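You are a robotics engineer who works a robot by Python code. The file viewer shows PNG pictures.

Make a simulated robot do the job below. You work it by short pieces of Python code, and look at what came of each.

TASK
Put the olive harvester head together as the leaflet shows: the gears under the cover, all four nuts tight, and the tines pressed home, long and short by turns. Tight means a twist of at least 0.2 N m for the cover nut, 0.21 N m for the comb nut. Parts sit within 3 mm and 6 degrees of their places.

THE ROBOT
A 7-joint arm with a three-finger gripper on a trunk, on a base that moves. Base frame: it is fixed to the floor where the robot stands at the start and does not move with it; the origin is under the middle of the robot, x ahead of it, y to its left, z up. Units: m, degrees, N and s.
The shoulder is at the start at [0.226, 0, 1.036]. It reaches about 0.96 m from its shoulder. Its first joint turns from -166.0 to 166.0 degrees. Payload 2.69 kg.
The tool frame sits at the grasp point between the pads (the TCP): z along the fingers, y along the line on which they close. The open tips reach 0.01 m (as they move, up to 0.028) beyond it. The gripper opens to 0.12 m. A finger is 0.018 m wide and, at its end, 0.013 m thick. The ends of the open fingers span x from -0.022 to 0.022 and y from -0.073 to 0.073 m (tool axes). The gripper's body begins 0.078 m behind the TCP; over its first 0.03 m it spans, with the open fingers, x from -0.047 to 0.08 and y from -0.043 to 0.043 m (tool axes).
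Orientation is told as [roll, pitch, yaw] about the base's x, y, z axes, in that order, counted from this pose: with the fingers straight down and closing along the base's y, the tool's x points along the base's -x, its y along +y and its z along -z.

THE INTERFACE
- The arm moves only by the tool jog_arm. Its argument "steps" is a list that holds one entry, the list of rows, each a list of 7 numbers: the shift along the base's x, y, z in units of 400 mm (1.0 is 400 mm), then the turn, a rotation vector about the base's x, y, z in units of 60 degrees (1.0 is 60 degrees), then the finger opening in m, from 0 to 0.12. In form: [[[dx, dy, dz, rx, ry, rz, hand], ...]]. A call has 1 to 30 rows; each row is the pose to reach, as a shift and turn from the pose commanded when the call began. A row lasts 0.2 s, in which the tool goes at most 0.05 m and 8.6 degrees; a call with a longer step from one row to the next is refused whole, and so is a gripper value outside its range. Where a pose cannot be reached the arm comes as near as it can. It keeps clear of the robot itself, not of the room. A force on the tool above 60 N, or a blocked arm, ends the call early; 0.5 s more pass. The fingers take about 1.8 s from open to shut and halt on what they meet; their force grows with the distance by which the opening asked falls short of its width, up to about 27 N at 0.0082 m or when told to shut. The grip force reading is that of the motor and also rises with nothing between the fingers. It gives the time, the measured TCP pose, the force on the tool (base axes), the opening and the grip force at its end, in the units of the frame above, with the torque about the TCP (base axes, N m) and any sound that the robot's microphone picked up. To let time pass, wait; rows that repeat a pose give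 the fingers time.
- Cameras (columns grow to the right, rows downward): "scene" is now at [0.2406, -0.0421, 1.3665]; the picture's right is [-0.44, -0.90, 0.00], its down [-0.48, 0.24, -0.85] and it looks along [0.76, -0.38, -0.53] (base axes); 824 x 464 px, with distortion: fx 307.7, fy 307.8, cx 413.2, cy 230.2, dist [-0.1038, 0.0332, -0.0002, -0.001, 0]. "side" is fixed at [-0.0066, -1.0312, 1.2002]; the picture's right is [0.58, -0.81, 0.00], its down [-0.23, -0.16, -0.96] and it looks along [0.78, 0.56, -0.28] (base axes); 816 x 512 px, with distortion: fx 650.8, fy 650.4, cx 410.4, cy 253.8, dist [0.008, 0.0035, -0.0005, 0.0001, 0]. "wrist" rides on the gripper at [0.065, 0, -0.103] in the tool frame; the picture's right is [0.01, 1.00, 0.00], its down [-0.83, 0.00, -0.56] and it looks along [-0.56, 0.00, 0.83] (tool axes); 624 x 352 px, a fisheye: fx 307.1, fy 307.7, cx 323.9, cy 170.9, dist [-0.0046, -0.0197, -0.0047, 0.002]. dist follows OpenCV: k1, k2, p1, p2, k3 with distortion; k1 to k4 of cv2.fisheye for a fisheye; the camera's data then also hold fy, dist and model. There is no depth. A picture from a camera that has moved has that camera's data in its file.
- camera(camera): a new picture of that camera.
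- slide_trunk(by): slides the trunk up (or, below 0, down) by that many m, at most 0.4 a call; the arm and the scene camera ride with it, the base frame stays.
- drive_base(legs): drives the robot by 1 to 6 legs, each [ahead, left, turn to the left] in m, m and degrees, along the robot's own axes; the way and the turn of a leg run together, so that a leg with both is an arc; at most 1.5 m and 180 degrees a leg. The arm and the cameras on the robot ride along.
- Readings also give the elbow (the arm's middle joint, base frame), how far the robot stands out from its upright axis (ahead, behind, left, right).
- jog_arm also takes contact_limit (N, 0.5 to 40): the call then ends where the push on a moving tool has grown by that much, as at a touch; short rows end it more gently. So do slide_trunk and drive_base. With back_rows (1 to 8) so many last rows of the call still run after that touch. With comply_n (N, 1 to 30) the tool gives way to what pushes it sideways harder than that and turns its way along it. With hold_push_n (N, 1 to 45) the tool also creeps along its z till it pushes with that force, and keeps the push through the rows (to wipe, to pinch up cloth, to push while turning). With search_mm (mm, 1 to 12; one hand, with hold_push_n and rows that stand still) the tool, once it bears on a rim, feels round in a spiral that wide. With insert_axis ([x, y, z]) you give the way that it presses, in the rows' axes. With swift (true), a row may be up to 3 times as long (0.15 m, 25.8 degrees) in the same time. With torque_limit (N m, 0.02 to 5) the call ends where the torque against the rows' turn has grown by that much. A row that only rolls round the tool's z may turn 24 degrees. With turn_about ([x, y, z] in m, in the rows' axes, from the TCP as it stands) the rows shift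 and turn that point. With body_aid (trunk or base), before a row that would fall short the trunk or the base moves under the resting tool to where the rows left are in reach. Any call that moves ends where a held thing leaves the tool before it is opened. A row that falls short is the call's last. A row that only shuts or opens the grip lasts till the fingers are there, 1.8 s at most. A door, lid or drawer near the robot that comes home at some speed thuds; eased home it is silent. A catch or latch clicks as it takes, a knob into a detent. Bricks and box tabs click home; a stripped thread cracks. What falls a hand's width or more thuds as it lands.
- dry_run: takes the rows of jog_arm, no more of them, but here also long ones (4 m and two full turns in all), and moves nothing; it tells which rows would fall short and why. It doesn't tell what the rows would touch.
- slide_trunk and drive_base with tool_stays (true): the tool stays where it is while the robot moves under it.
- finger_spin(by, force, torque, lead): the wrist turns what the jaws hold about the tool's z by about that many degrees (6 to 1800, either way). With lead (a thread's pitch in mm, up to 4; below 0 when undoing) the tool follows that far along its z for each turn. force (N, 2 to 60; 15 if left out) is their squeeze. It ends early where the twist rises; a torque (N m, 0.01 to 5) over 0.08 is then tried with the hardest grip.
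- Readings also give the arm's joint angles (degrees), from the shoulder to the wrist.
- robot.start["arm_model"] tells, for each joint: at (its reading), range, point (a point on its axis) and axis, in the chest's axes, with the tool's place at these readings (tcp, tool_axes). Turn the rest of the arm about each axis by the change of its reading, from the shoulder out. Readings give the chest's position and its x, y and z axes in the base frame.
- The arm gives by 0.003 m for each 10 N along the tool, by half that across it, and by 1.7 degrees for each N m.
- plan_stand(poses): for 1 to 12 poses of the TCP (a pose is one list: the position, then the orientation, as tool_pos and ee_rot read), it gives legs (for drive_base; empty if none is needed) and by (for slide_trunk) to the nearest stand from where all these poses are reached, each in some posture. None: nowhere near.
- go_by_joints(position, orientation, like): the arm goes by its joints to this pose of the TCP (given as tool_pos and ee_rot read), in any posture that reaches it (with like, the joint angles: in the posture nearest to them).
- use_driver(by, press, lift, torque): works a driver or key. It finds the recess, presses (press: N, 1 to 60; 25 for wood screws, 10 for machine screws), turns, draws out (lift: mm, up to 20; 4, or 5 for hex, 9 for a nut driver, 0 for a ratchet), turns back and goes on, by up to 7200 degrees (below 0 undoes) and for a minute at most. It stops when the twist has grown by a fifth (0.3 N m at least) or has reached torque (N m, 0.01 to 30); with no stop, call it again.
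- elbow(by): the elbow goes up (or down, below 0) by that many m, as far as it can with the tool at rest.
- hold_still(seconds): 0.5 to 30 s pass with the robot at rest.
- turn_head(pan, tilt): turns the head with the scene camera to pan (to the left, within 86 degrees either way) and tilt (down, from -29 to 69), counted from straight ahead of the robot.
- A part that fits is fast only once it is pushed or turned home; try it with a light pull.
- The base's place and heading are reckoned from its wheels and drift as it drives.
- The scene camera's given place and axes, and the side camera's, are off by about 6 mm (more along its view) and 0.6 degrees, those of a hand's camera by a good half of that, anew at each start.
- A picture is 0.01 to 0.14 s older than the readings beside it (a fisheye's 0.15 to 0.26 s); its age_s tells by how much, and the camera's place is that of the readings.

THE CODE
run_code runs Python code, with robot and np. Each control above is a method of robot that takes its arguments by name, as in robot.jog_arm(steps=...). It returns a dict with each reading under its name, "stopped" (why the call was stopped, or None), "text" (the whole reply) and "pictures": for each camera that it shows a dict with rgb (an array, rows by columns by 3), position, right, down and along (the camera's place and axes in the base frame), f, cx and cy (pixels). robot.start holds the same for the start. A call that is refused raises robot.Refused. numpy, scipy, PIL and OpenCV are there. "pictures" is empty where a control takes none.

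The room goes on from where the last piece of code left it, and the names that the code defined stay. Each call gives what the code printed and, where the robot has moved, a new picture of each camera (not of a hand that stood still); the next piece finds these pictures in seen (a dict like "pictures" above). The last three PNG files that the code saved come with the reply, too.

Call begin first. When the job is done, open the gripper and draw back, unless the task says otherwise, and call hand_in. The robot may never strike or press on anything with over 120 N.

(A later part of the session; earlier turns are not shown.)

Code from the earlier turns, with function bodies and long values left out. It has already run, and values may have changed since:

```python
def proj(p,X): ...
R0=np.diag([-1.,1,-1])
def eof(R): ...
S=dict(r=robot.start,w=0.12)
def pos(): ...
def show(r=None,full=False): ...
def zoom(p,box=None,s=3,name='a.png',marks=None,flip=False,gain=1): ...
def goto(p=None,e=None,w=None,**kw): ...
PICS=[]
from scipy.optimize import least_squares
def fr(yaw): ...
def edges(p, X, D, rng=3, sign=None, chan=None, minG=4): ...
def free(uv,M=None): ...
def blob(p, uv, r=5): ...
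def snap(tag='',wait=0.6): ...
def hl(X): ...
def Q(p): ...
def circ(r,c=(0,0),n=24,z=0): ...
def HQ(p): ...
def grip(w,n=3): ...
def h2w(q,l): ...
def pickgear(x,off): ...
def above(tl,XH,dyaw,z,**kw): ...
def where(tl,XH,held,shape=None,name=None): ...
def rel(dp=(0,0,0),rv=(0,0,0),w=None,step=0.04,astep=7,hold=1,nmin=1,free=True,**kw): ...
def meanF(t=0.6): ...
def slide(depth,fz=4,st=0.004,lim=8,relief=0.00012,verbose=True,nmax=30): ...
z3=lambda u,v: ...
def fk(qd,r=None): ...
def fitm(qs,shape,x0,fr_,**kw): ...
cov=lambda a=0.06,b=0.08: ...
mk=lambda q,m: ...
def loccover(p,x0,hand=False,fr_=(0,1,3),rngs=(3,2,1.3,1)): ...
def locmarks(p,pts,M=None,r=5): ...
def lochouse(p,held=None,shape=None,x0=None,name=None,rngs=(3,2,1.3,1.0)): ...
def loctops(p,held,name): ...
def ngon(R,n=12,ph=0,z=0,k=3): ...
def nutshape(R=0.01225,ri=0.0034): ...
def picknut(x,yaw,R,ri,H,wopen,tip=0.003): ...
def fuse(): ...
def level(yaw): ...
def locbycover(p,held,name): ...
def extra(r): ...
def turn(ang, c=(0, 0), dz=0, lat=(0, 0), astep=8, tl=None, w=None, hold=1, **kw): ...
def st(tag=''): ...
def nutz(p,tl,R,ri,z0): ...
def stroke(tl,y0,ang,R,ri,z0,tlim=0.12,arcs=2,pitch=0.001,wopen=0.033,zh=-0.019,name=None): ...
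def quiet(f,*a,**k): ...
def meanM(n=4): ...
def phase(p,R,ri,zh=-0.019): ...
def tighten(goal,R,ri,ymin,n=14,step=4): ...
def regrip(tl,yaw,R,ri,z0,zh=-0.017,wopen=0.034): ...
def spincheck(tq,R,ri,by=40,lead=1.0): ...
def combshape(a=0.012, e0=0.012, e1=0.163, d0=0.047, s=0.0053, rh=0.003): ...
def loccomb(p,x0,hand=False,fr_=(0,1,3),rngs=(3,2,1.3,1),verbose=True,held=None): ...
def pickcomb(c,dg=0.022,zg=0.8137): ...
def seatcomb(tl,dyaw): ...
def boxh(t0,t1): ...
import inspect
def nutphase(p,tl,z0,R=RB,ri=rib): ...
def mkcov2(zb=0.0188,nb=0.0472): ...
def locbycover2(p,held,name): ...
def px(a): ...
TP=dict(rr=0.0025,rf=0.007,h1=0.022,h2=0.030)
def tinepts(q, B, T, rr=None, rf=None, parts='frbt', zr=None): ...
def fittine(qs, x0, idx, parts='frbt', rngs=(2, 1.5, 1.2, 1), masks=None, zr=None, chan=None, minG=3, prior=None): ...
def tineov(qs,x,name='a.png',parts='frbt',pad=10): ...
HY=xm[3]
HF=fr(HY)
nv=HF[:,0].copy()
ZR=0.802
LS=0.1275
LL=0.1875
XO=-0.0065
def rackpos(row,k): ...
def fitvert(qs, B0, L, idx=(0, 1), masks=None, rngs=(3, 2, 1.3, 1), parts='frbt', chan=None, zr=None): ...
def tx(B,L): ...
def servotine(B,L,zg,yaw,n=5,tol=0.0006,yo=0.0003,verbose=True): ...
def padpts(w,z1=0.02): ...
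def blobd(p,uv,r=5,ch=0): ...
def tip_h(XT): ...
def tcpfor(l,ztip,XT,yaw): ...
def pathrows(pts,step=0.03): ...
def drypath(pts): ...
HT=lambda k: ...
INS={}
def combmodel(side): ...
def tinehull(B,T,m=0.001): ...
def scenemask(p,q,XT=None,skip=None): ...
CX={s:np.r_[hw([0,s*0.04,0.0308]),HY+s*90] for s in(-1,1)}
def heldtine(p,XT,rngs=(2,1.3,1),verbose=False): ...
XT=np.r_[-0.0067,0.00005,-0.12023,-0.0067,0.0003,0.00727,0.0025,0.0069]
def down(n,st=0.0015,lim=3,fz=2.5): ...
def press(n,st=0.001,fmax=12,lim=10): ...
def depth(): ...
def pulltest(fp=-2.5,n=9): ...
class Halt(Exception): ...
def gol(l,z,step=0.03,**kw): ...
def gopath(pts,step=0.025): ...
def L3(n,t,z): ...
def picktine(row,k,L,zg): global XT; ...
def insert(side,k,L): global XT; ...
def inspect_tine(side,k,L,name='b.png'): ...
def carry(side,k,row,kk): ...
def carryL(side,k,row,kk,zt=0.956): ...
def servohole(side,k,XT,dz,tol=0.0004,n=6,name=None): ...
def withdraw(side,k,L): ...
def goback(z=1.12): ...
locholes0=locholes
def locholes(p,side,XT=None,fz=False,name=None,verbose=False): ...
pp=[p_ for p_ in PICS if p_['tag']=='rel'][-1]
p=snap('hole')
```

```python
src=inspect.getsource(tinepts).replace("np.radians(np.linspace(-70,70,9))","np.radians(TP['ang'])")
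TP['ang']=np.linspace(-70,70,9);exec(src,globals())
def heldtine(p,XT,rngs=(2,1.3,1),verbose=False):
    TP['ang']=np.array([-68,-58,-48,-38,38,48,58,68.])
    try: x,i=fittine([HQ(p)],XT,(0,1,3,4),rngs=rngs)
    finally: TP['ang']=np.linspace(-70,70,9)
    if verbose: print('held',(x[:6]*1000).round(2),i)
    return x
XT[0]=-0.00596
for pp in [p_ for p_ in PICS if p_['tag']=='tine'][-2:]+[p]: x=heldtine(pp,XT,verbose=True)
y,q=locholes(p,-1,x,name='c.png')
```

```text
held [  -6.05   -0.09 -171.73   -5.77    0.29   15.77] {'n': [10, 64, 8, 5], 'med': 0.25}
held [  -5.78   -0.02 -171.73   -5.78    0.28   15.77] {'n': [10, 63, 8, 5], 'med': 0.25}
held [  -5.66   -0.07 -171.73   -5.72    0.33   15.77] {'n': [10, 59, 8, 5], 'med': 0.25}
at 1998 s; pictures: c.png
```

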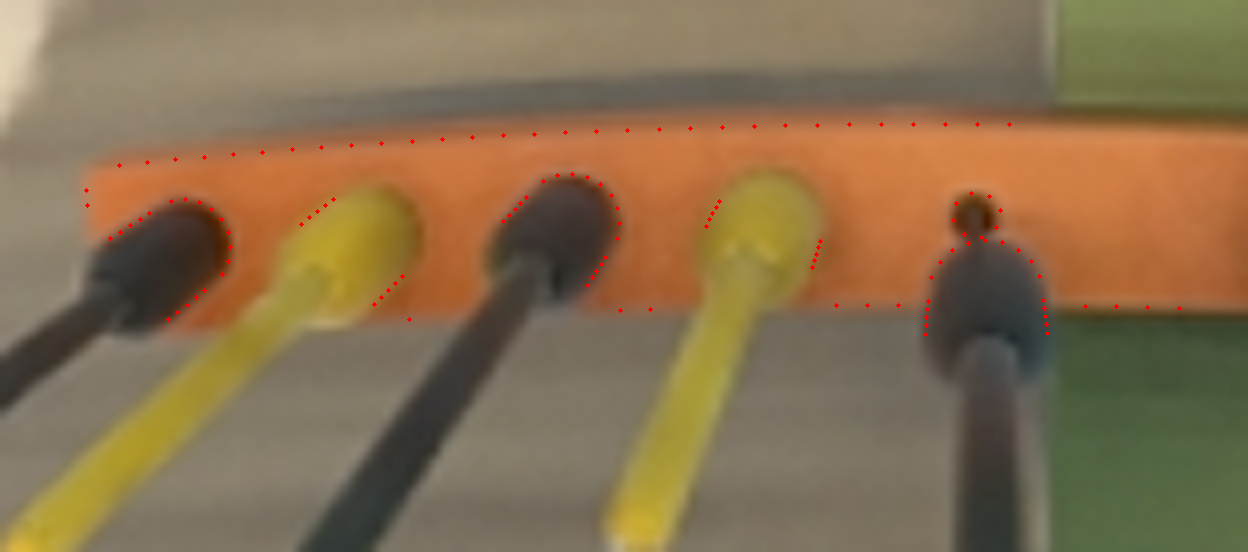

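```python
XT=x.copy()
insert(-1,1,LL)
withdraw(-1,1,LL)
```

```text
held [  -5.63   -0.04 -171.73   -5.73    0.31   15.77] {'n': [10, 60, 8, 5], 'med': 0.24}
err [ -2.6   -1.14 -11.43] comb [-0.3  0.6] 0.14 foot [-5.69 -0.06] rp [ 0.15 -0.15]
err [ 0.84 -0.01  0.04] comb [0.2 1.2] 0.03 foot [-5.71  0.02] rp [ 0.13 -0.13]
err [-0.31 -0.27  0.29] comb [0.4 0. ] 0.15 foot [-5.68 -0.01] rp [ 0.05 -0.09]
err [-0.31 -0.29 -4.76] comb [0.4 0. ] 0.16 foot [-5.68  0.01] rp [ 0.05 -0.09]
err [ 0.05 -0.54 -0.95] comb [ 0.7 -0. ] -0.02 foot [-5.7   0.04] rp [ 0.1  -0.13]
err [ 0.44  0.77 -0.94] comb [-0.3  0.2] 0.21 foot [-5.66  0.01] rp [ 0.1  -0.12]
err [ 0.48  0.77 -0.94] comb [-0.3  0.2] 0.19 foot [-5.71  0.  ] rp [ 0.1  -0.12]
err [-0.57  0.51 -1.36] comb [ 0.1 -0.3] 0.14 foot [-5.69 -0.01] rp [ 0.06 -0.14]
err [-0.26  0.36  0.3 ] comb [ 0.8 -1. ] -0.05 foot [-5.71  0.06] rp [ 0.09 -0.08]
[(np.float64(-1.1), -0.1, 0.1, -0.5), (np.float64(-0.2), 0.3, -0.1, -0.6), (np.float64(2.7), -0.5, -0.0, -0.2), (np.float64(4.1), -0.0, 0.0, 1.1), (np.float64(5.8), 0.0, 0.0, 2.9), (np.float64(5.7), 0.0, 0.1, 3.0), (np.float64(8.6), 0.7, -0.1, 2.3), (np.float64(8.7), -0.2, 0.2, 3.1), (np.float64(9.6), -0.4, -0.2, 5.3), (np.float64(9.8), -0.2, 0.1, 5.0), (np.float64(10.7), 0.1, 0.0, 7.4), (np.float64(11.0), -0.2, -0.1, 8.0), (np.float64(11.1), 0.1, -0.1, 10.5), (np.float64(12.6), 0.0, -0.2, 8.6), (np.float64(15.8), 0.6, -0.0, 8.8, 'heard: snap'), (np.float64(16.6), -0.1, -0.2, 8.7), (np.float64(16.9), -0.4, 0.2, 10.1), (np.float64(16.9), -0.2, -0.3, 13.0)]
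 up: depth 16.9 Fz 6.51 []
 up: depth 14.9 Fz 0.71 []
 up: depth 14.9 Fz -2.65 []
comb yaw 0.15 foot [-0.2 -0.1  0. ] top [ -0.9   0.9 187.5] {'n': [10, 64, 9, 5], 'med': 0.2}
at 2035 s; pictures: scene, wrist, side, a.png, b.png
```

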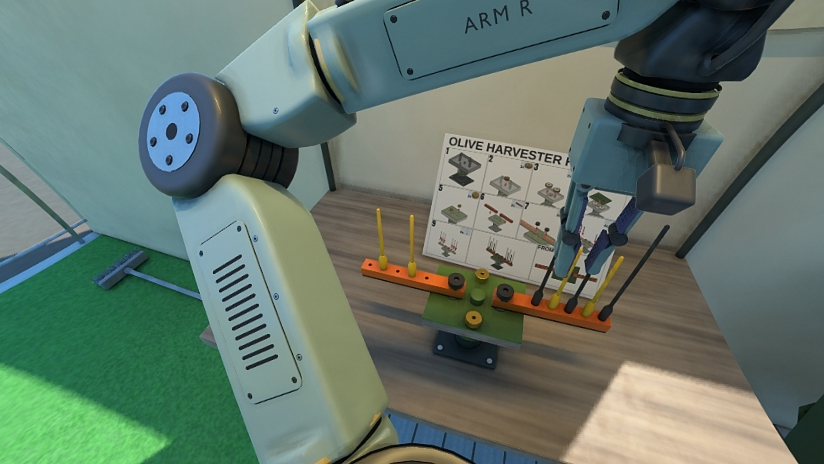

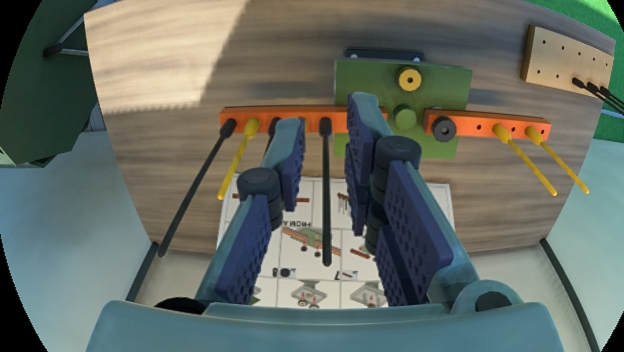

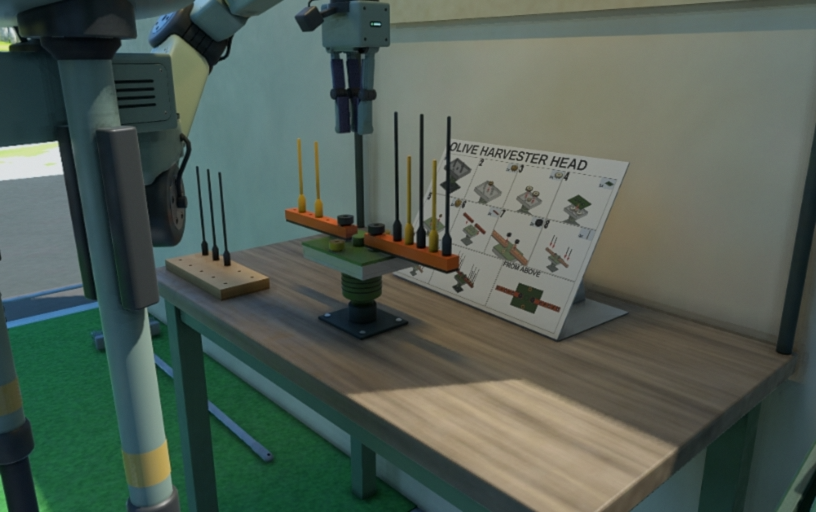

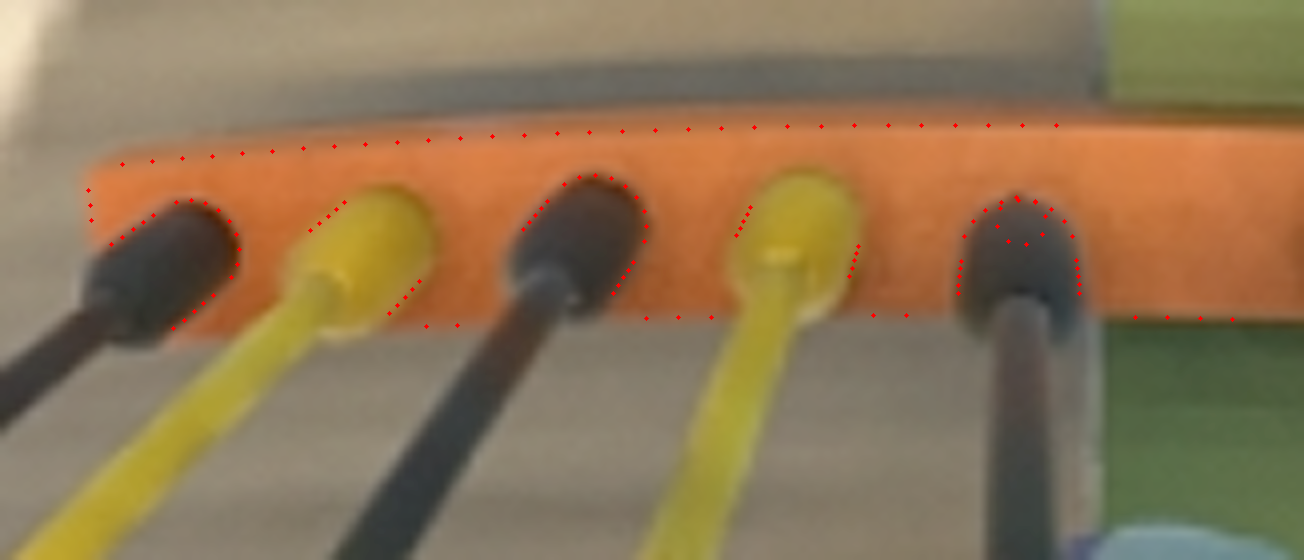

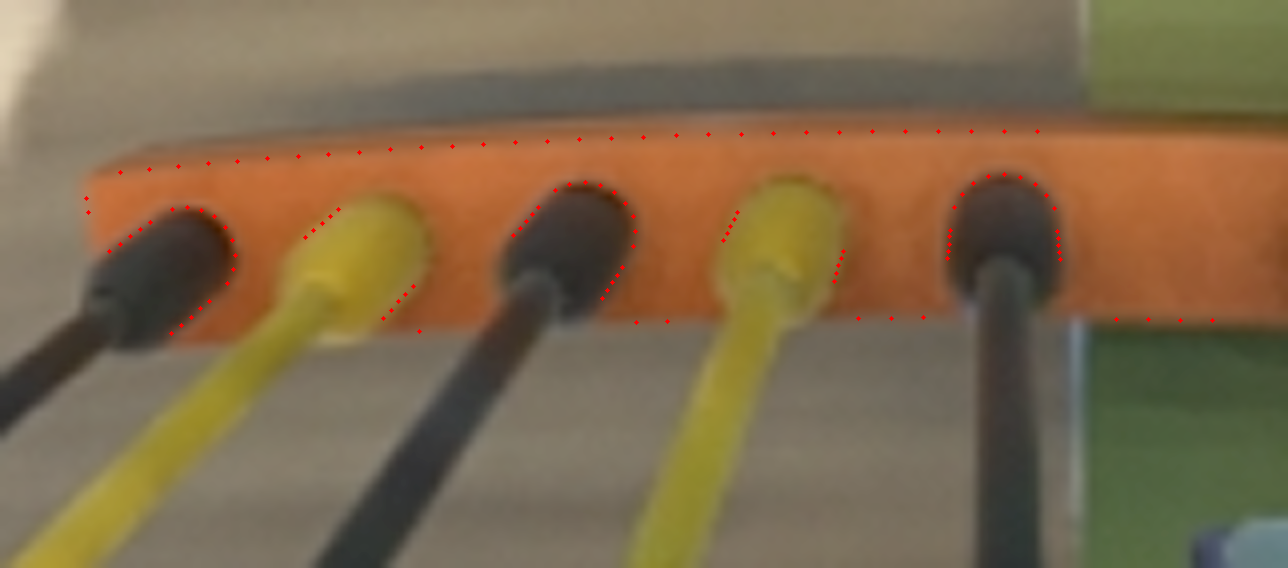

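```python
goback()
p=picktine(1,2,LL,0.975)
carryL(1,1,1,2,zt=0.956)
insert(1,1,LL)
withdraw(1,1,LL)
```

```text
every row is in reach
at [-0.0679  0.2358  0.2149] elbow [-0.373  0.328] 1.1829
every row is in reach
at [-0.0473  0.3732  0.1426] elbow [-0.383  0.341] 1.1596
err [-0.62  1.53 -1.86] tine [1.  0.5 0. ] {'n': [10, 64, 9, 5], 'med': 0.16} [  0.04  -0.19 -12.76]
err [-0.59  0.66  0.83] tine [0.1 0.8 0. ] {'n': [10, 64, 9, 5], 'med': 0.15} [  0.06  -0.16 -12.77]
err [ 0.71  1.8  -1.78] tine [0.2 0.5 0. ] {'n': [10, 58, 9, 4], 'med': 0.24} [ -0.09   0.35 -12.78]
err [-0.76  0.16 -0.38] tine [0.2 0.6 0. ] {'n': [10, 64, 9, 5], 'med': 0.26} [ -0.16   0.4  -12.82]
err [ 0.82 -0.36 -0.72] tine [0.2 1.3 0. ] {'n': [10, 64, 9, 5], 'med': 0.29} [ -0.1    0.32 -12.8 ]
err [-0.99  0.22  0.43] tine [-0.7  0.   0. ] {'n': [10, 64, 9, 5], 'med': 0.19} [ -0.14   0.36 -12.81]
err [ 0.27 -0.31  1.52] tine [-0.1  0.6  0. ] {'n': [10, 64, 9, 5], 'med': 0.23} [ -0.06   0.35 -12.75]
Traceback (most recent call last):
  File "code132", line 2, in <module>
    p=picktine(1,2,LL,0.975)
  File "code121", line 26, in picktine
    if abs(l0[0]-XO)>0.0012 or abs(l0[1])>0.0015: raise Halt('not lined up')
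                                                  ^^^^^^^^^^^^^^^^^^^^^^^^^^
Halt: not lined up
at 2053 s; pictures: scene, wrist, side
```

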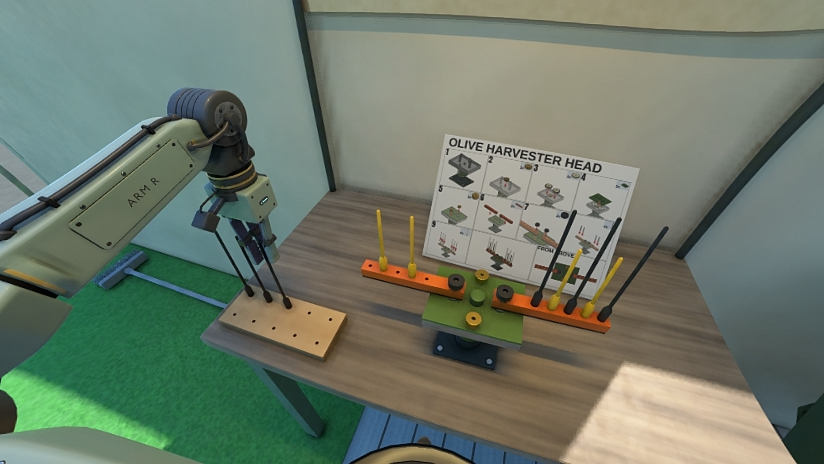

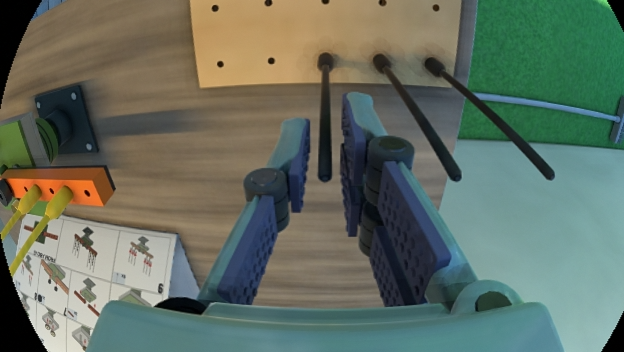

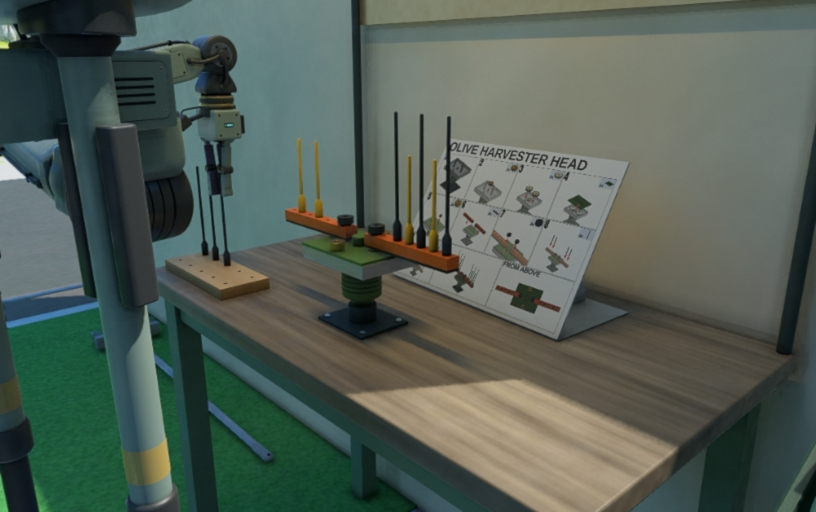

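```python
def closetine(B,L,zg):
    global XT
    p,q,B1=servotine(B,L,zg,HY)
    z0=q['P'][2];toh=lambda X:(X-q['P'])@q['R']@R0
    lp=toh(np.r_[B1[:2],z0-0.012]);lb=toh(B1);lt=toh(B1+[0,0,L])
    if abs(lp[0]-XO)>0.0012 or abs(lp[1])>0.0015: raise Halt('not lined up')
    r=grip(0.0,3);F=meanF();print('grip w',S['r']['width'],'F',F)
    x0=np.r_[lb[0],0,ZR-z0,lt[0],0.0003,ZR-z0+L,0.0025,0.0069 if L==LS else 0.0065]
    p=snap('tine');xa=heldtine(p,x0,rngs=(3,2,1.3,1),verbose=True)
    if not 0.0045<S['r']['width']<0.007: raise Halt('grip')
    r=rel((0,0,0.035),step=0.004,contact_limit=6)
    if r['stopped']: show(r);raise Halt('lift')
    p=snap('tine');xb=heldtine(p,xa,rngs=(2,1.3,1),verbose=True)
    XT=xb.copy()
    if np.linalg.norm(xa[:2]-xb[:2])<0.0008: XT=(xa+xb)/2
    return p
def picktine(row,k,L,zg):
    B=rackpos(row,k)+HF@[-0.0008,0.0004,0];g=B-fr(HY)@[XO,0.0003,0];l=hl(g)
    S['w']=0.02
    gopath([L3(l[0],l[1],1.05)])
    r=goto([g[0],g[1],ZR+L+0.045],HY,step=0.015,contact_limit=4)
    if r['stopped']: raise Halt('approach')
    p,q,B1=servotine(B,L,ZR+L+0.045,HY,n=2,tol=0.0012)
    r=rel((0,0,zg-pos()[2]),step=0.01,contact_limit=3)
    if r['stopped']: show(r);raise Halt('descent')
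    grip(0.015)
    return closetine(B,L,zg)
p=closetine(rackpos(1,2)+HF@[-0.0008,0.0004,0],LL,0.975)
carryL(1,1,1,2,zt=0.956)
insert(1,1,LL)
withdraw(1,1,LL)
```

```text
err [ 0.28 -0.32  1.52] tine [-0.1  0.6  0. ] {'n': [10, 64, 9, 5], 'med': 0.22} [ -0.06   0.35 -12.75]
grip w 0.0058 F [-0.18  0.08 -0.31]
held [  -5.21    0.18 -171.48   -6.26    0.21   16.02] {'n': [10, 64, 8, 5], 'med': 0.23}
held [  -5.63    0.24 -171.48   -6.17    0.21   16.02] {'n': [10, 64, 8, 5], 'med': 0.22}
every row is in reach
at [-0.0626  0.1505  0.2338] elbow [-0.34   0.318] 1.2119
every row is in reach
at [-0.065   0.0885  0.2355] elbow [-0.306  0.307] 1.2238
every row is in reach
at [0.0049 0.088  0.2346] elbow [-0.256  0.292] 1.2302
[-60.0, 120.2, 56.1, 103.9, -130.0, -110.3, -43.1]
held [  -5.74    0.14 -171.48   -6.13    0.22   16.02] {'n': [10, 62, 8, 5], 'med': 0.21}
err [-0.66  1.9  -9.02] comb [-1.1  0.5] 0.44 foot [-5.68  0.12] rp [ 0.07 -0.09]
err [-1.26  0.79 -1.07] comb [-0.5  0.7] 0.45 foot [-5.65  0.09] rp [ 0.06 -0.09]
err [-0.99 -0.1  -1.18] comb [-0.8  0. ] 0.41 foot [-5.66  0.05] rp [ 0.06 -0.1 ]
err [-1.03 -0.09 -6.18] comb [-0.8  0. ] 0.41 foot [-5.64  0.04] rp [ 0.06 -0.1 ]
err [-0.85  0.3  -0.19] comb [-0.9  1.3] 0.45 foot [-5.62  0.12] rp [ 0.09 -0.11]
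err [ 0.47 -0.57  0.69] comb [-1.4  0.4] 0.6 foot [-5.64  0.13] rp [ 0.05 -0.09]
err [ 0.57 -0.47  1.4 ] comb [-0.1 -0.2] 0.53 foot [-5.61  0.13] rp [ 0.04 -0.17]
err [ 0.19 -0.66  0.29] comb [-0.8  0.7] 0.48 foot [-5.56  0.12] rp [ 0.06 -0.13]
err [ 0.01  0.45 -0.23] comb [-0.2 -0.3] 0.46 foot [-5.63  0.1 ] rp [ 0.06 -0.15]
[(np.float64(-3.1), 0.1, 0.1, 0.2), (np.float64(-1.1), -0.2, 0.2, -0.5), (np.float64(-0.2), 0.3, 0.4, -0.2), (np.float64(1.0), -0.6, 0.1, -0.4), (np.float64(1.9), 0.2, 0.3, 0.7), (np.float64(4.9), 0.3, 0.1, 1.7), (np.float64(6.9), 0.3, -0.2, 3.0), (np.float64(7.4), -0.4, -0.3, 2.4), (np.float64(9.5), 0.1, 0.2, 4.1), (np.float64(9.9), 0.1, 0.3, 5.5), (np.float64(10.7), 0.4, 0.5, 7.1), (np.float64(10.8), 0.2, -0.2, 7.1), (np.float64(11.1), -0.2, 0.1, 8.0), (np.float64(11.3), -0.0, -0.1, 10.0), (np.float64(13.2), 0.1, 0.1, 8.6), (np.float64(14.6), 0.4, -0.1, 8.2, 'heard: snap'), (np.float64(15.1), -0.6, 0.6, 9.0), (np.float64(14.6), -0.6, 0.2, 12.6)]
 up: depth 14.5 Fz 5.24 []
 up: depth 14.8 Fz 1.35 []
 up: depth 15.0 Fz -3.0 []
comb yaw 0.35 foot [-0.3 -0.1  0. ] top [ -1.1   0.6 187.5] {'n': [10, 64, 9, 5], 'med': 0.12}
at 2103 s; pictures: scene, wrist, side, a.png, b.png
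```

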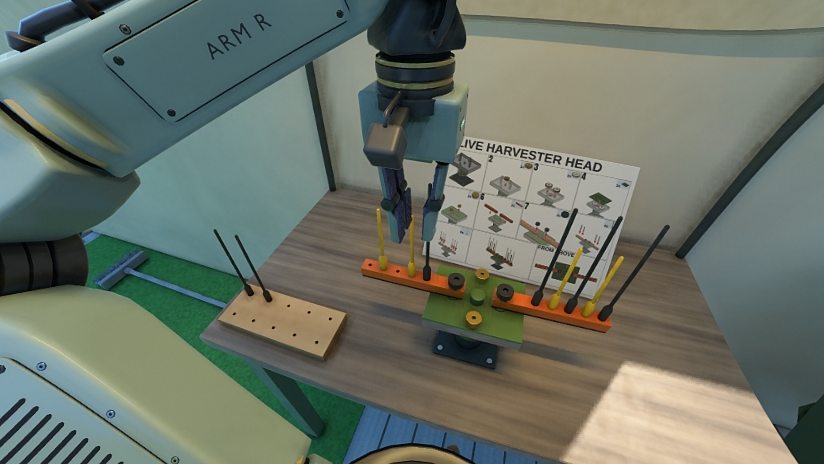

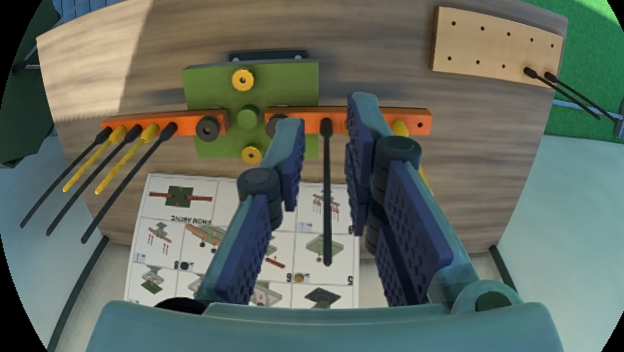

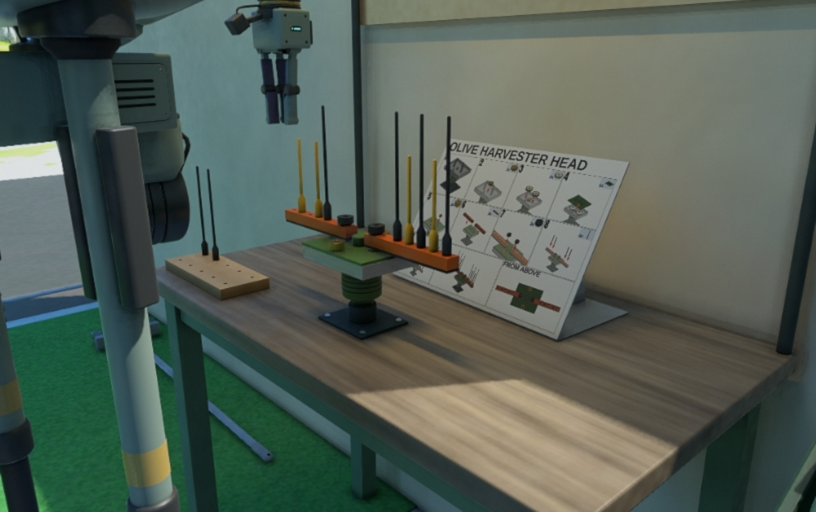

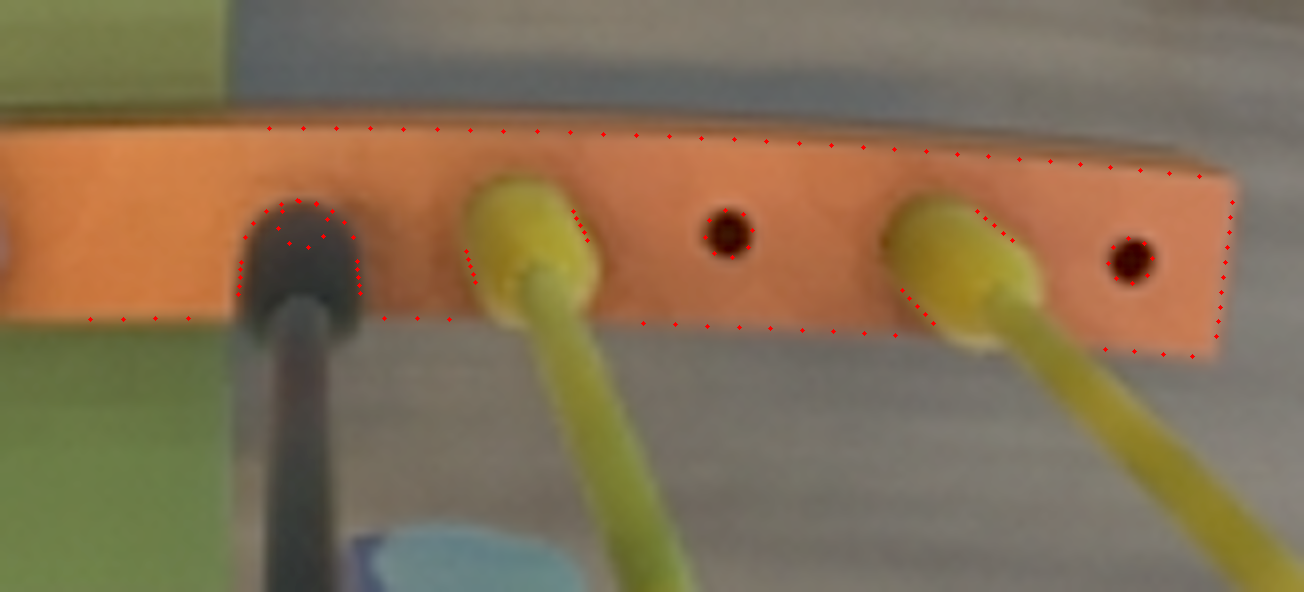

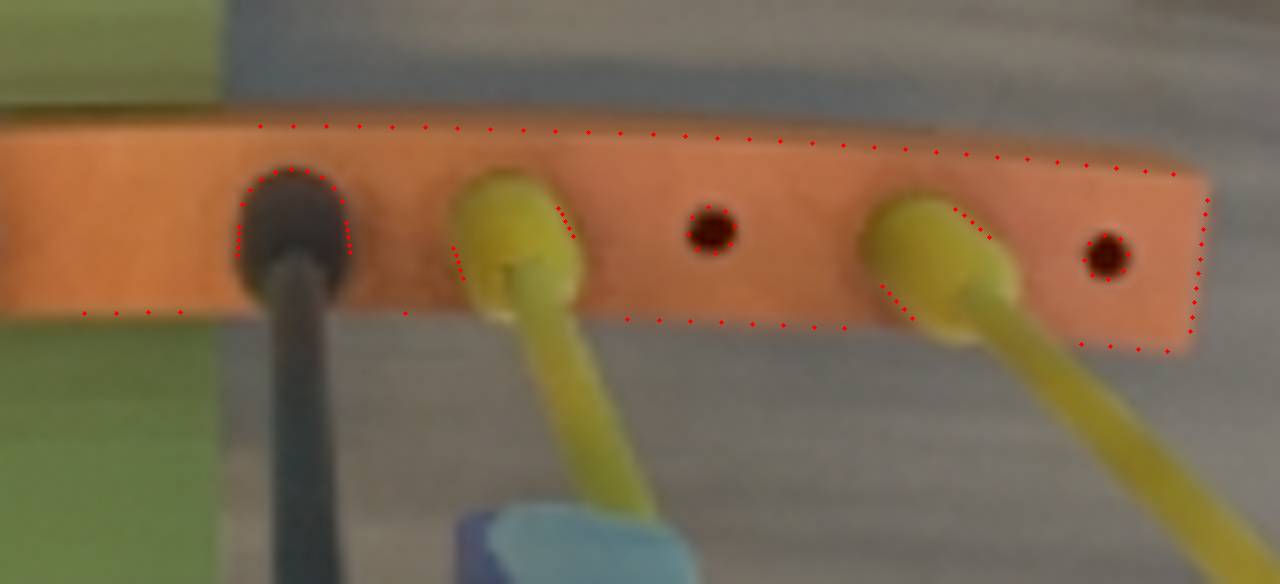

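```python
goback()
p=picktine(1,3,LL,0.975)
carryL(1,3,1,3,zt=0.956)
insert(1,3,LL)
withdraw(1,3,LL)
```

```text
every row is in reach
at [-0.0679  0.2329  0.2105] elbow [-0.366  0.329] 1.1836
every row is in reach
at [-0.0442  0.423   0.1417] elbow [-0.371  0.345] 1.1524
err [-2.83  1.54  1.76] tine [-0.6 -0.1  0. ] {'n': [10, 64, 9, 5], 'med': 0.19} [ -0.07   0.01 -12.48]
err [ 0.27  0.07 -0.7 ] tine [0.6 0.6 0. ] {'n': [10, 64, 9, 5], 'med': 0.13} [ -0.12  -0.   -12.44]
err [-0.18  0.54 -0.12] tine [-0.6  0.4  0. ] {'n': [10, 62, 9, 5], 'med': 0.17} [ -0.09   0.03 -12.45]
grip w 0.0058 F [-0.23  0.08 -0.03]
held [  -6.44    0.96 -173.12   -6.8    -0.07   14.38] {'n': [10, 64, 8, 5], 'med': 0.23}
held [  -6.27    0.95 -173.12   -6.82   -0.07   14.38] {'n': [10, 64, 8, 5], 'med': 0.26}
every row is in reach
at [-0.0664  0.1471  0.2364] elbow [-0.338  0.318] 1.2134
every row is in reach
at [-0.0653  0.1395  0.2356] elbow [-0.332  0.315] 1.2157
every row is in reach
at [0.0087 0.1374 0.2348] elbow [-0.278  0.304] 1.2259
[-64.2, 119.5, 57.4, 100.6, -127.7, -111.8, -34.9]
held [  -6.13    0.44 -173.12   -6.77    0.09   14.38] {'n': [10, 64, 8, 5], 'med': 0.23}
err [-3.63  2.87 -8.22] comb [-0.9 -0.2] 0.38 foot [-6.21  0.44] rp [ 0.19 -0.03]
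err [ 0.46  0.12 -0.57] comb [-1.4 -0.2] 0.25 foot [-6.25  0.34] rp [ 0.17 -0.02]
err [ 0.41  0.19 -5.57] comb [-1.5 -0.3] 0.26 foot [-6.2   0.29] rp [ 0.17 -0.02]
err [-0.83 -1.21  0.14] comb [-1.4 -0.3] 0.36 foot [-6.22  0.3 ] rp [ 0.13 -0.02]
err [ 0.22 -0.91 -0.34] comb [-1.1  0.8] 0.36 foot [-6.25  0.28] rp [ 0.15 -0.04]
err [-0.44  0.49  0.1 ] comb [-1.8  0.4] 0.23 foot [-6.17  0.21] rp [ 0.16 -0.06]
err [ 0.78  0.84 -1.07] comb [-1.3 -0.6] 0.22 foot [-6.18  0.22] rp [ 0.12 -0.03]
err [ 0.05 -0.9  -0.35] comb [-1.5 -0.3] 0.37 foot [-6.19  0.22] rp [ 0.19 -0.05]
Traceback (most recent call last):
  File "code134", line 4, in <module>
    insert(1,3,LL)
    ~~~~~~^^^^^^^^
  File "code121", line 49, in insert
    if np.hypot(*e[:2])>0.0009: raise Halt('not over hole')
                                ^^^^^^^^^^^^^^^^^^^^^^^^^^^
Halt: not over hole
at 2137 s; pictures: scene, wrist, side, a.png
```

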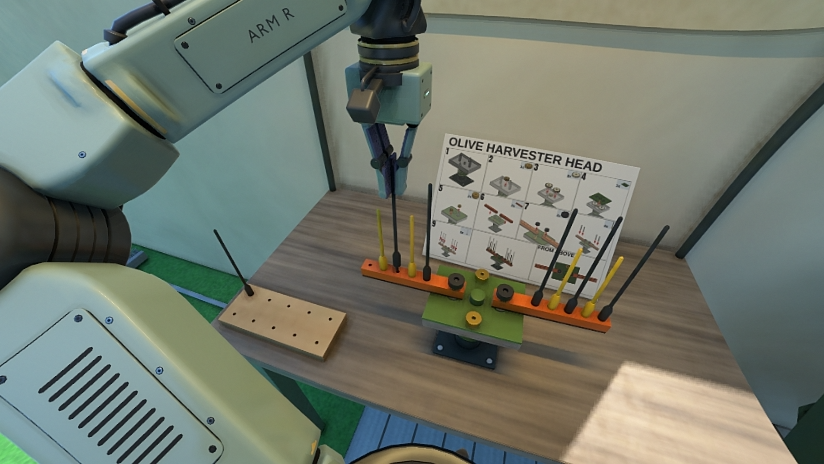

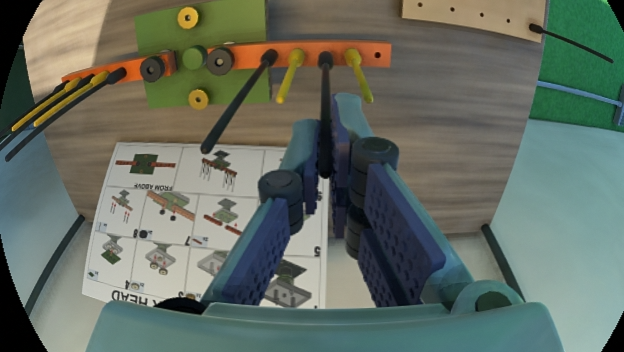

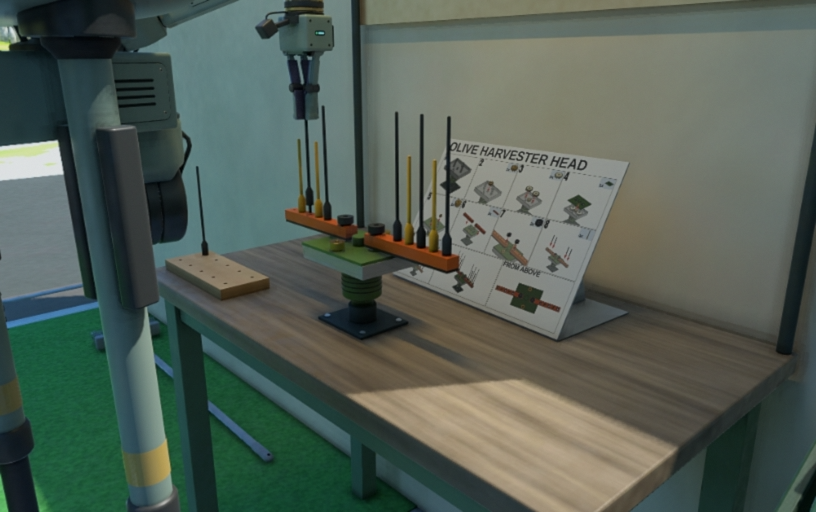

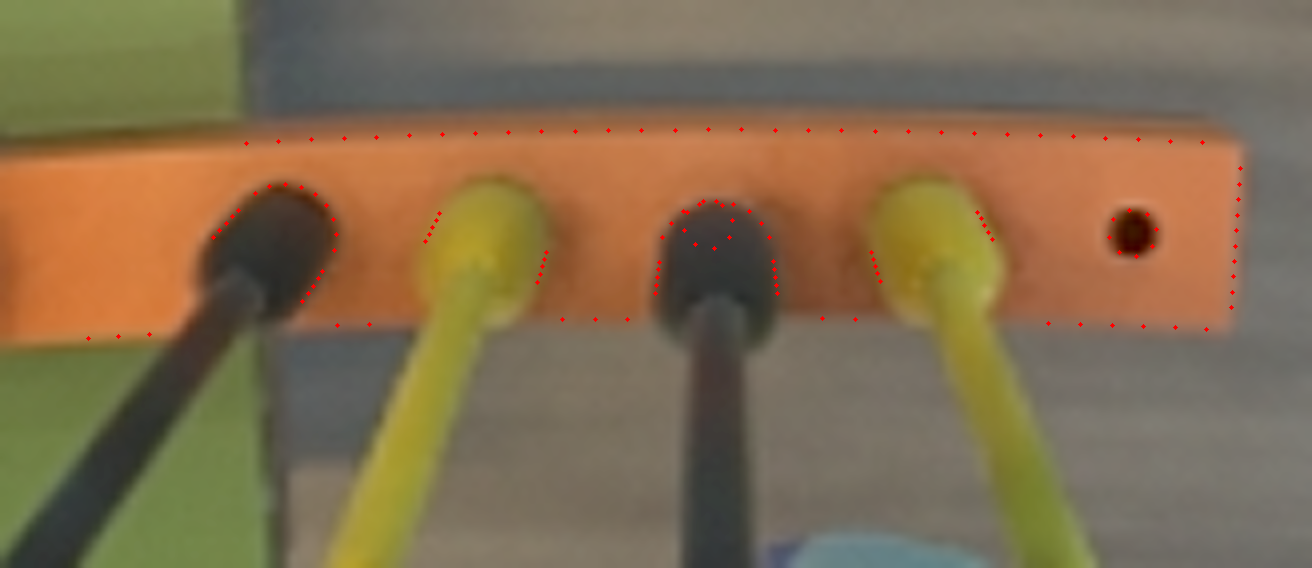

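```python
insert(1,3,LL)
withdraw(1,3,LL)
```

```text
held [  -6.23    0.21 -173.12   -6.9     0.2    14.38] {'n': [10, 64, 8, 5], 'med': 0.26}
err [ 0.1  -0.91  4.6 ] comb [-1.5 -0.4] 0.37 foot [-6.25  0.22] rp [ 0.19 -0.05]
err [ 1.32  0.49 -1.  ] comb [-1.3  0.4] 0.38 foot [-6.12  0.21] rp [ 0.18 -0.05]
err [-0.82 -0.2  -1.18] comb [-1.1 -0.3] 0.35 foot [-6.17  0.17] rp [ 0.15 -0.04]
err [-0.76 -0.18 -6.18] comb [-1.  -0.3] 0.35 foot [-6.18  0.21] rp [ 0.15 -0.04]
err [-0.39 -0.04  0.52] comb [-1.6 -0.3] 0.27 foot [-6.21  0.15] rp [ 0.09 -0.04]
[(np.float64(-0.6), 0.3, 0.4, -0.2), (np.float64(1.0), -0.5, -0.5, 0.6), (np.float64(2.9), -0.3, 0.0, 0.7), (np.float64(5.1), 0.5, -0.4, 2.8), (np.float64(5.1), -0.2, -0.4, 3.1), (np.float64(6.7), -0.6, 0.1, 2.2), (np.float64(8.1), 0.2, -0.4, 3.2), (np.float64(8.6), 0.1, -0.6, 3.9), (np.float64(9.8), 0.2, 0.0, 6.2), (np.float64(10.2), 0.1, 0.0, 7.4), (np.float64(11.1), 0.3, -0.1, 8.8), (np.float64(11.4), 0.0, 0.1, 9.3), (np.float64(12.8), 0.3, -0.1, 9.5), (np.float64(14.3), 0.2, -0.6, 8.3, 'heard: snap'), (np.float64(14.3), 0.0, 0.2, 9.2), (np.float64(14.4), -0.0, -0.3, 10.3), (np.float64(14.4), -0.2, -0.2, 10.8), (np.float64(15.4), -0.4, -0.2, 15.1)]
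 up: depth 14.8 Fz 8.41 []
 up: depth 13.7 Fz 3.39 []
 up: depth 15.2 Fz -0.09 []
 up: depth 14.4 Fz -0.75 []
 up: depth 14.3 Fz -2.76 []
comb yaw 0.31 foot [-0.2 -0.1  0. ] top [  0.3   0.1 187.5] {'n': [10, 64, 9, 5], 'med': 0.22}
at 2172 s; pictures: scene, wrist, side, a.png, b.png
```

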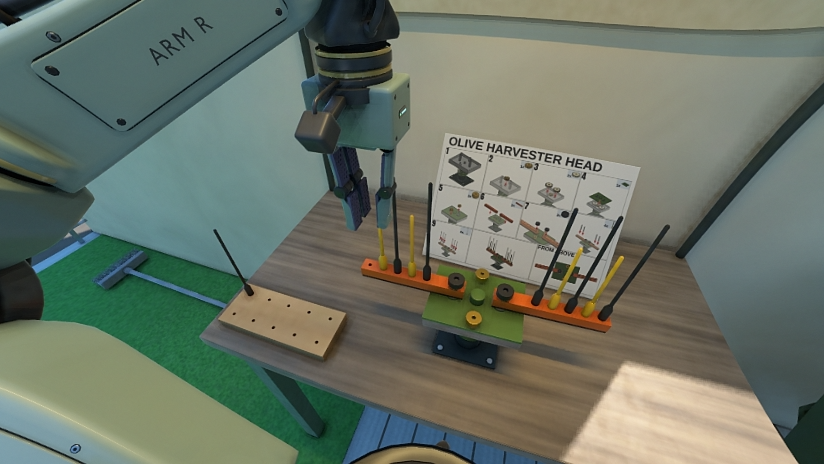

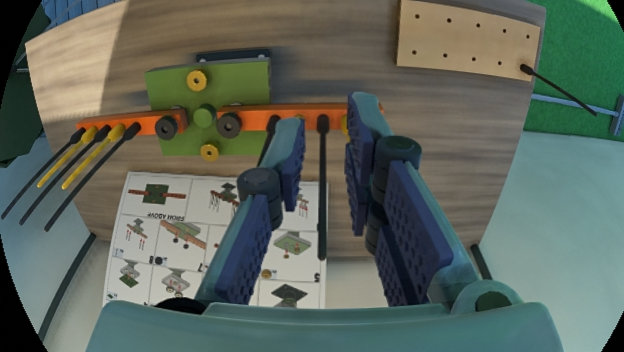

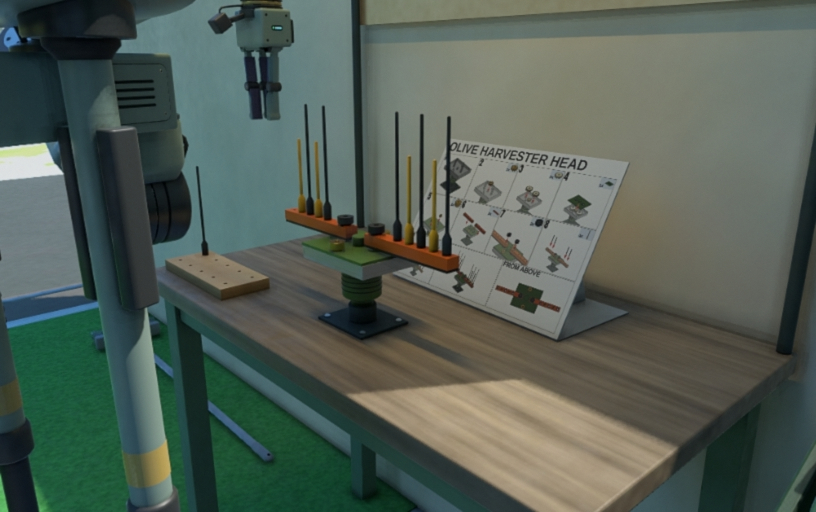

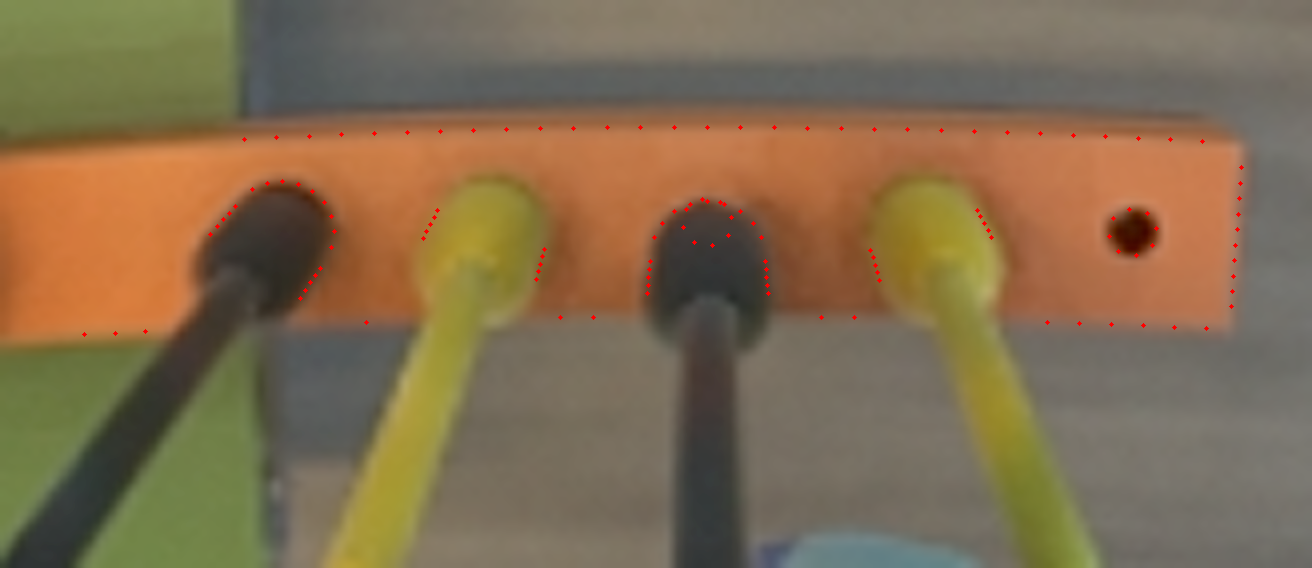

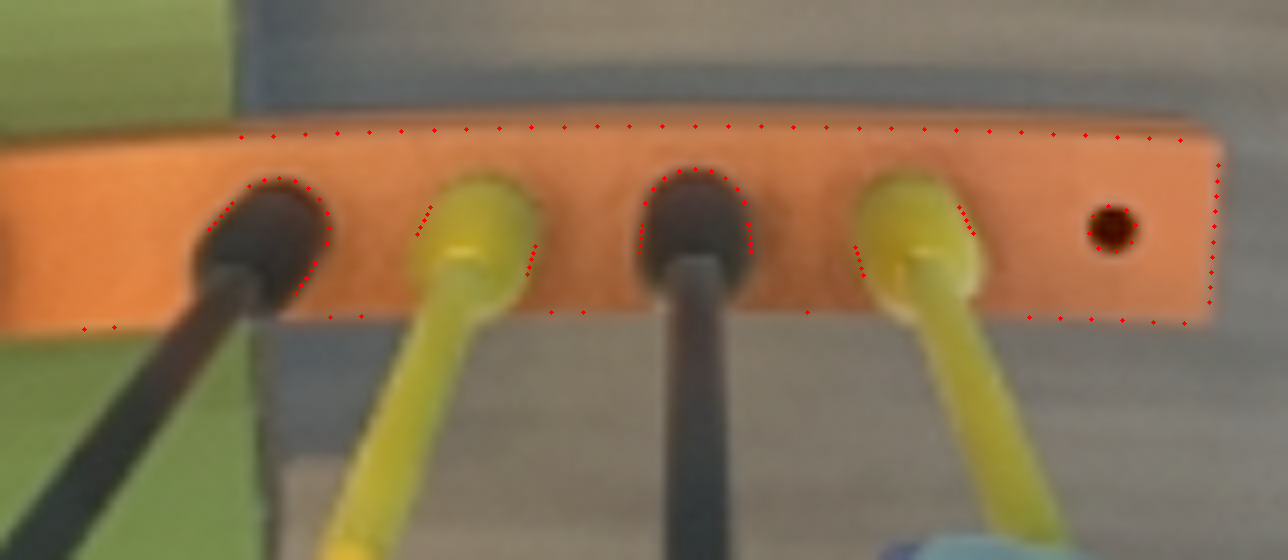

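```python
goback()
p=picktine(1,4,LL,0.975)
carryL(1,5,1,4,zt=0.956)
insert(1,5,LL)
withdraw(1,5,LL)
```

```text
every row is in reach
at [-0.0696  0.2356  0.2116] elbow [-0.375  0.333] 1.1817
every row is in reach
at [-0.0489  0.4736  0.1419] elbow [-0.359  0.344] 1.1595
err [ 0.68  1.6  -0.13] tine [-0.4  0.9  0. ] {'n': [10, 64, 9, 5], 'med': 0.2} [ -0.12   0.07 -12.5 ]
err [-0.14  0.37  0.49] tine [-0.8  1.   0. ] {'n': [10, 64, 9, 5], 'med': 0.19} [ -0.11   0.04 -12.51]
err [-1.04 -1.1  -1.49] tine [0.2 1.2 0. ] {'n': [10, 64, 9, 5], 'med': 0.2} [ -0.1    0.06 -12.47]
err [-1.02 -1.11 -1.49] tine [0.2 1.2 0. ] {'n': [10, 64, 9, 5], 'med': 0.19} [ -0.1    0.06 -12.47]
err [ 0.32  0.43 -1.03] tine [-0.4  0.1  0. ] {'n': [10, 63, 9, 5], 'med': 0.17} [ -0.11   0.03 -12.52]
grip w 0.0056 F [-0.17 -0.02 -0.14]
held [  -5.98    0.83 -174.03   -6.16    0.01   13.47] {'n': [10, 64, 8, 5], 'med': 0.28}
held [  -5.92    0.77 -174.03   -6.28   -0.     13.47] {'n': [10, 64, 8, 5], 'med': 0.3}
would fall short: row 9 (row 9: the arm would meet the robot's body; short by 0.004 m and 0.0 degrees; another posture of the arm reaches the last pose; with body_aid the robot looks for a place from which the rows are in reach)
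Traceback (most recent call last):
  File "code136", line 3, in <module>
    carryL(1,5,1,4,zt=0.956)
    ~~~~~~^^^^^^^^^^^^^^^^^^
  File "code126", line 4, in carryL
    gopath(pts)
    ~~~~~~^^^^^
  File "code121", line 7, in gopath
    if not drypath(pts): raise Halt('dry')
                         ^^^^^^^^^^^^^^^^^
Halt: dry
at 2192 s; pictures: scene, wrist, side
```

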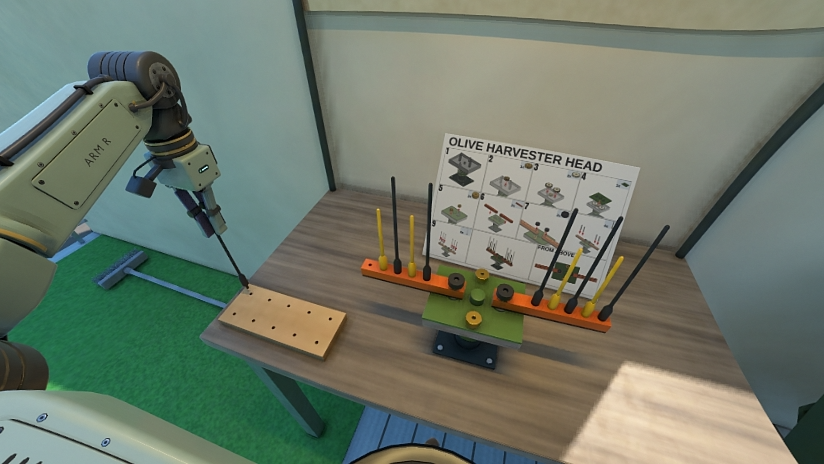

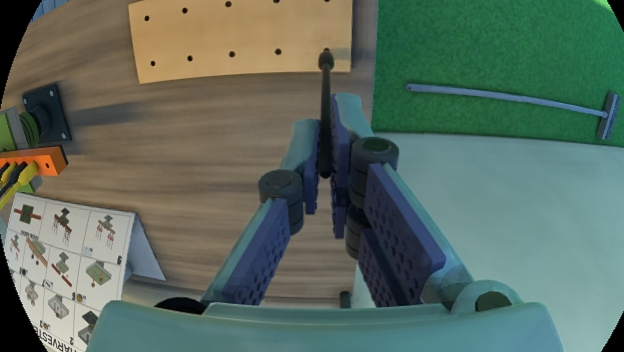

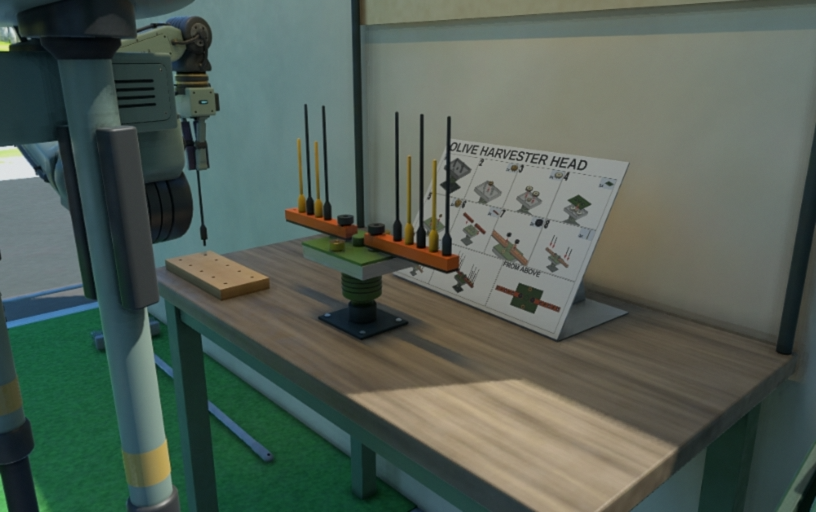

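```python
pts=[tcpfor((-0.05,0.4),0.85,XT,HY),tcpfor((-0.02,0.27),0.90,XT,HY),tcpfor((0,0.24),0.93,XT,HY),tcpfor((0,0.228),0.953,XT,HY),tcpfor((0,0.194),0.953,XT,HY)]
gopath(pts,step=0.02);print(S['r']['joint angles'])
p=snap('hole');x=heldtine(p,XT,verbose=True);y,q=locholes(p,1,XT,verbose=True,name='c.png')
```

```text
every row is in reach
at [0.0054 0.195  0.2331] elbow [-0.299  0.307] 1.2215
[-69.1, 119.1, 59.9, 97.1, -125.6, -112.1, -25.4]
held [  -5.81    0.43 -174.03   -6.25    0.13   13.47] {'n': [10, 64, 8, 5], 'med': 0.26}
edges only [-0.08  0.3   0.  ] 0.62 46 0.08 | with holes [-0.08  0.3   0.  ] 0.61 []
with feet: shift [-0.06  0.01  0.  ] -0.04 []
at 2199 s; pictures: scene, wrist, side, c.png
```

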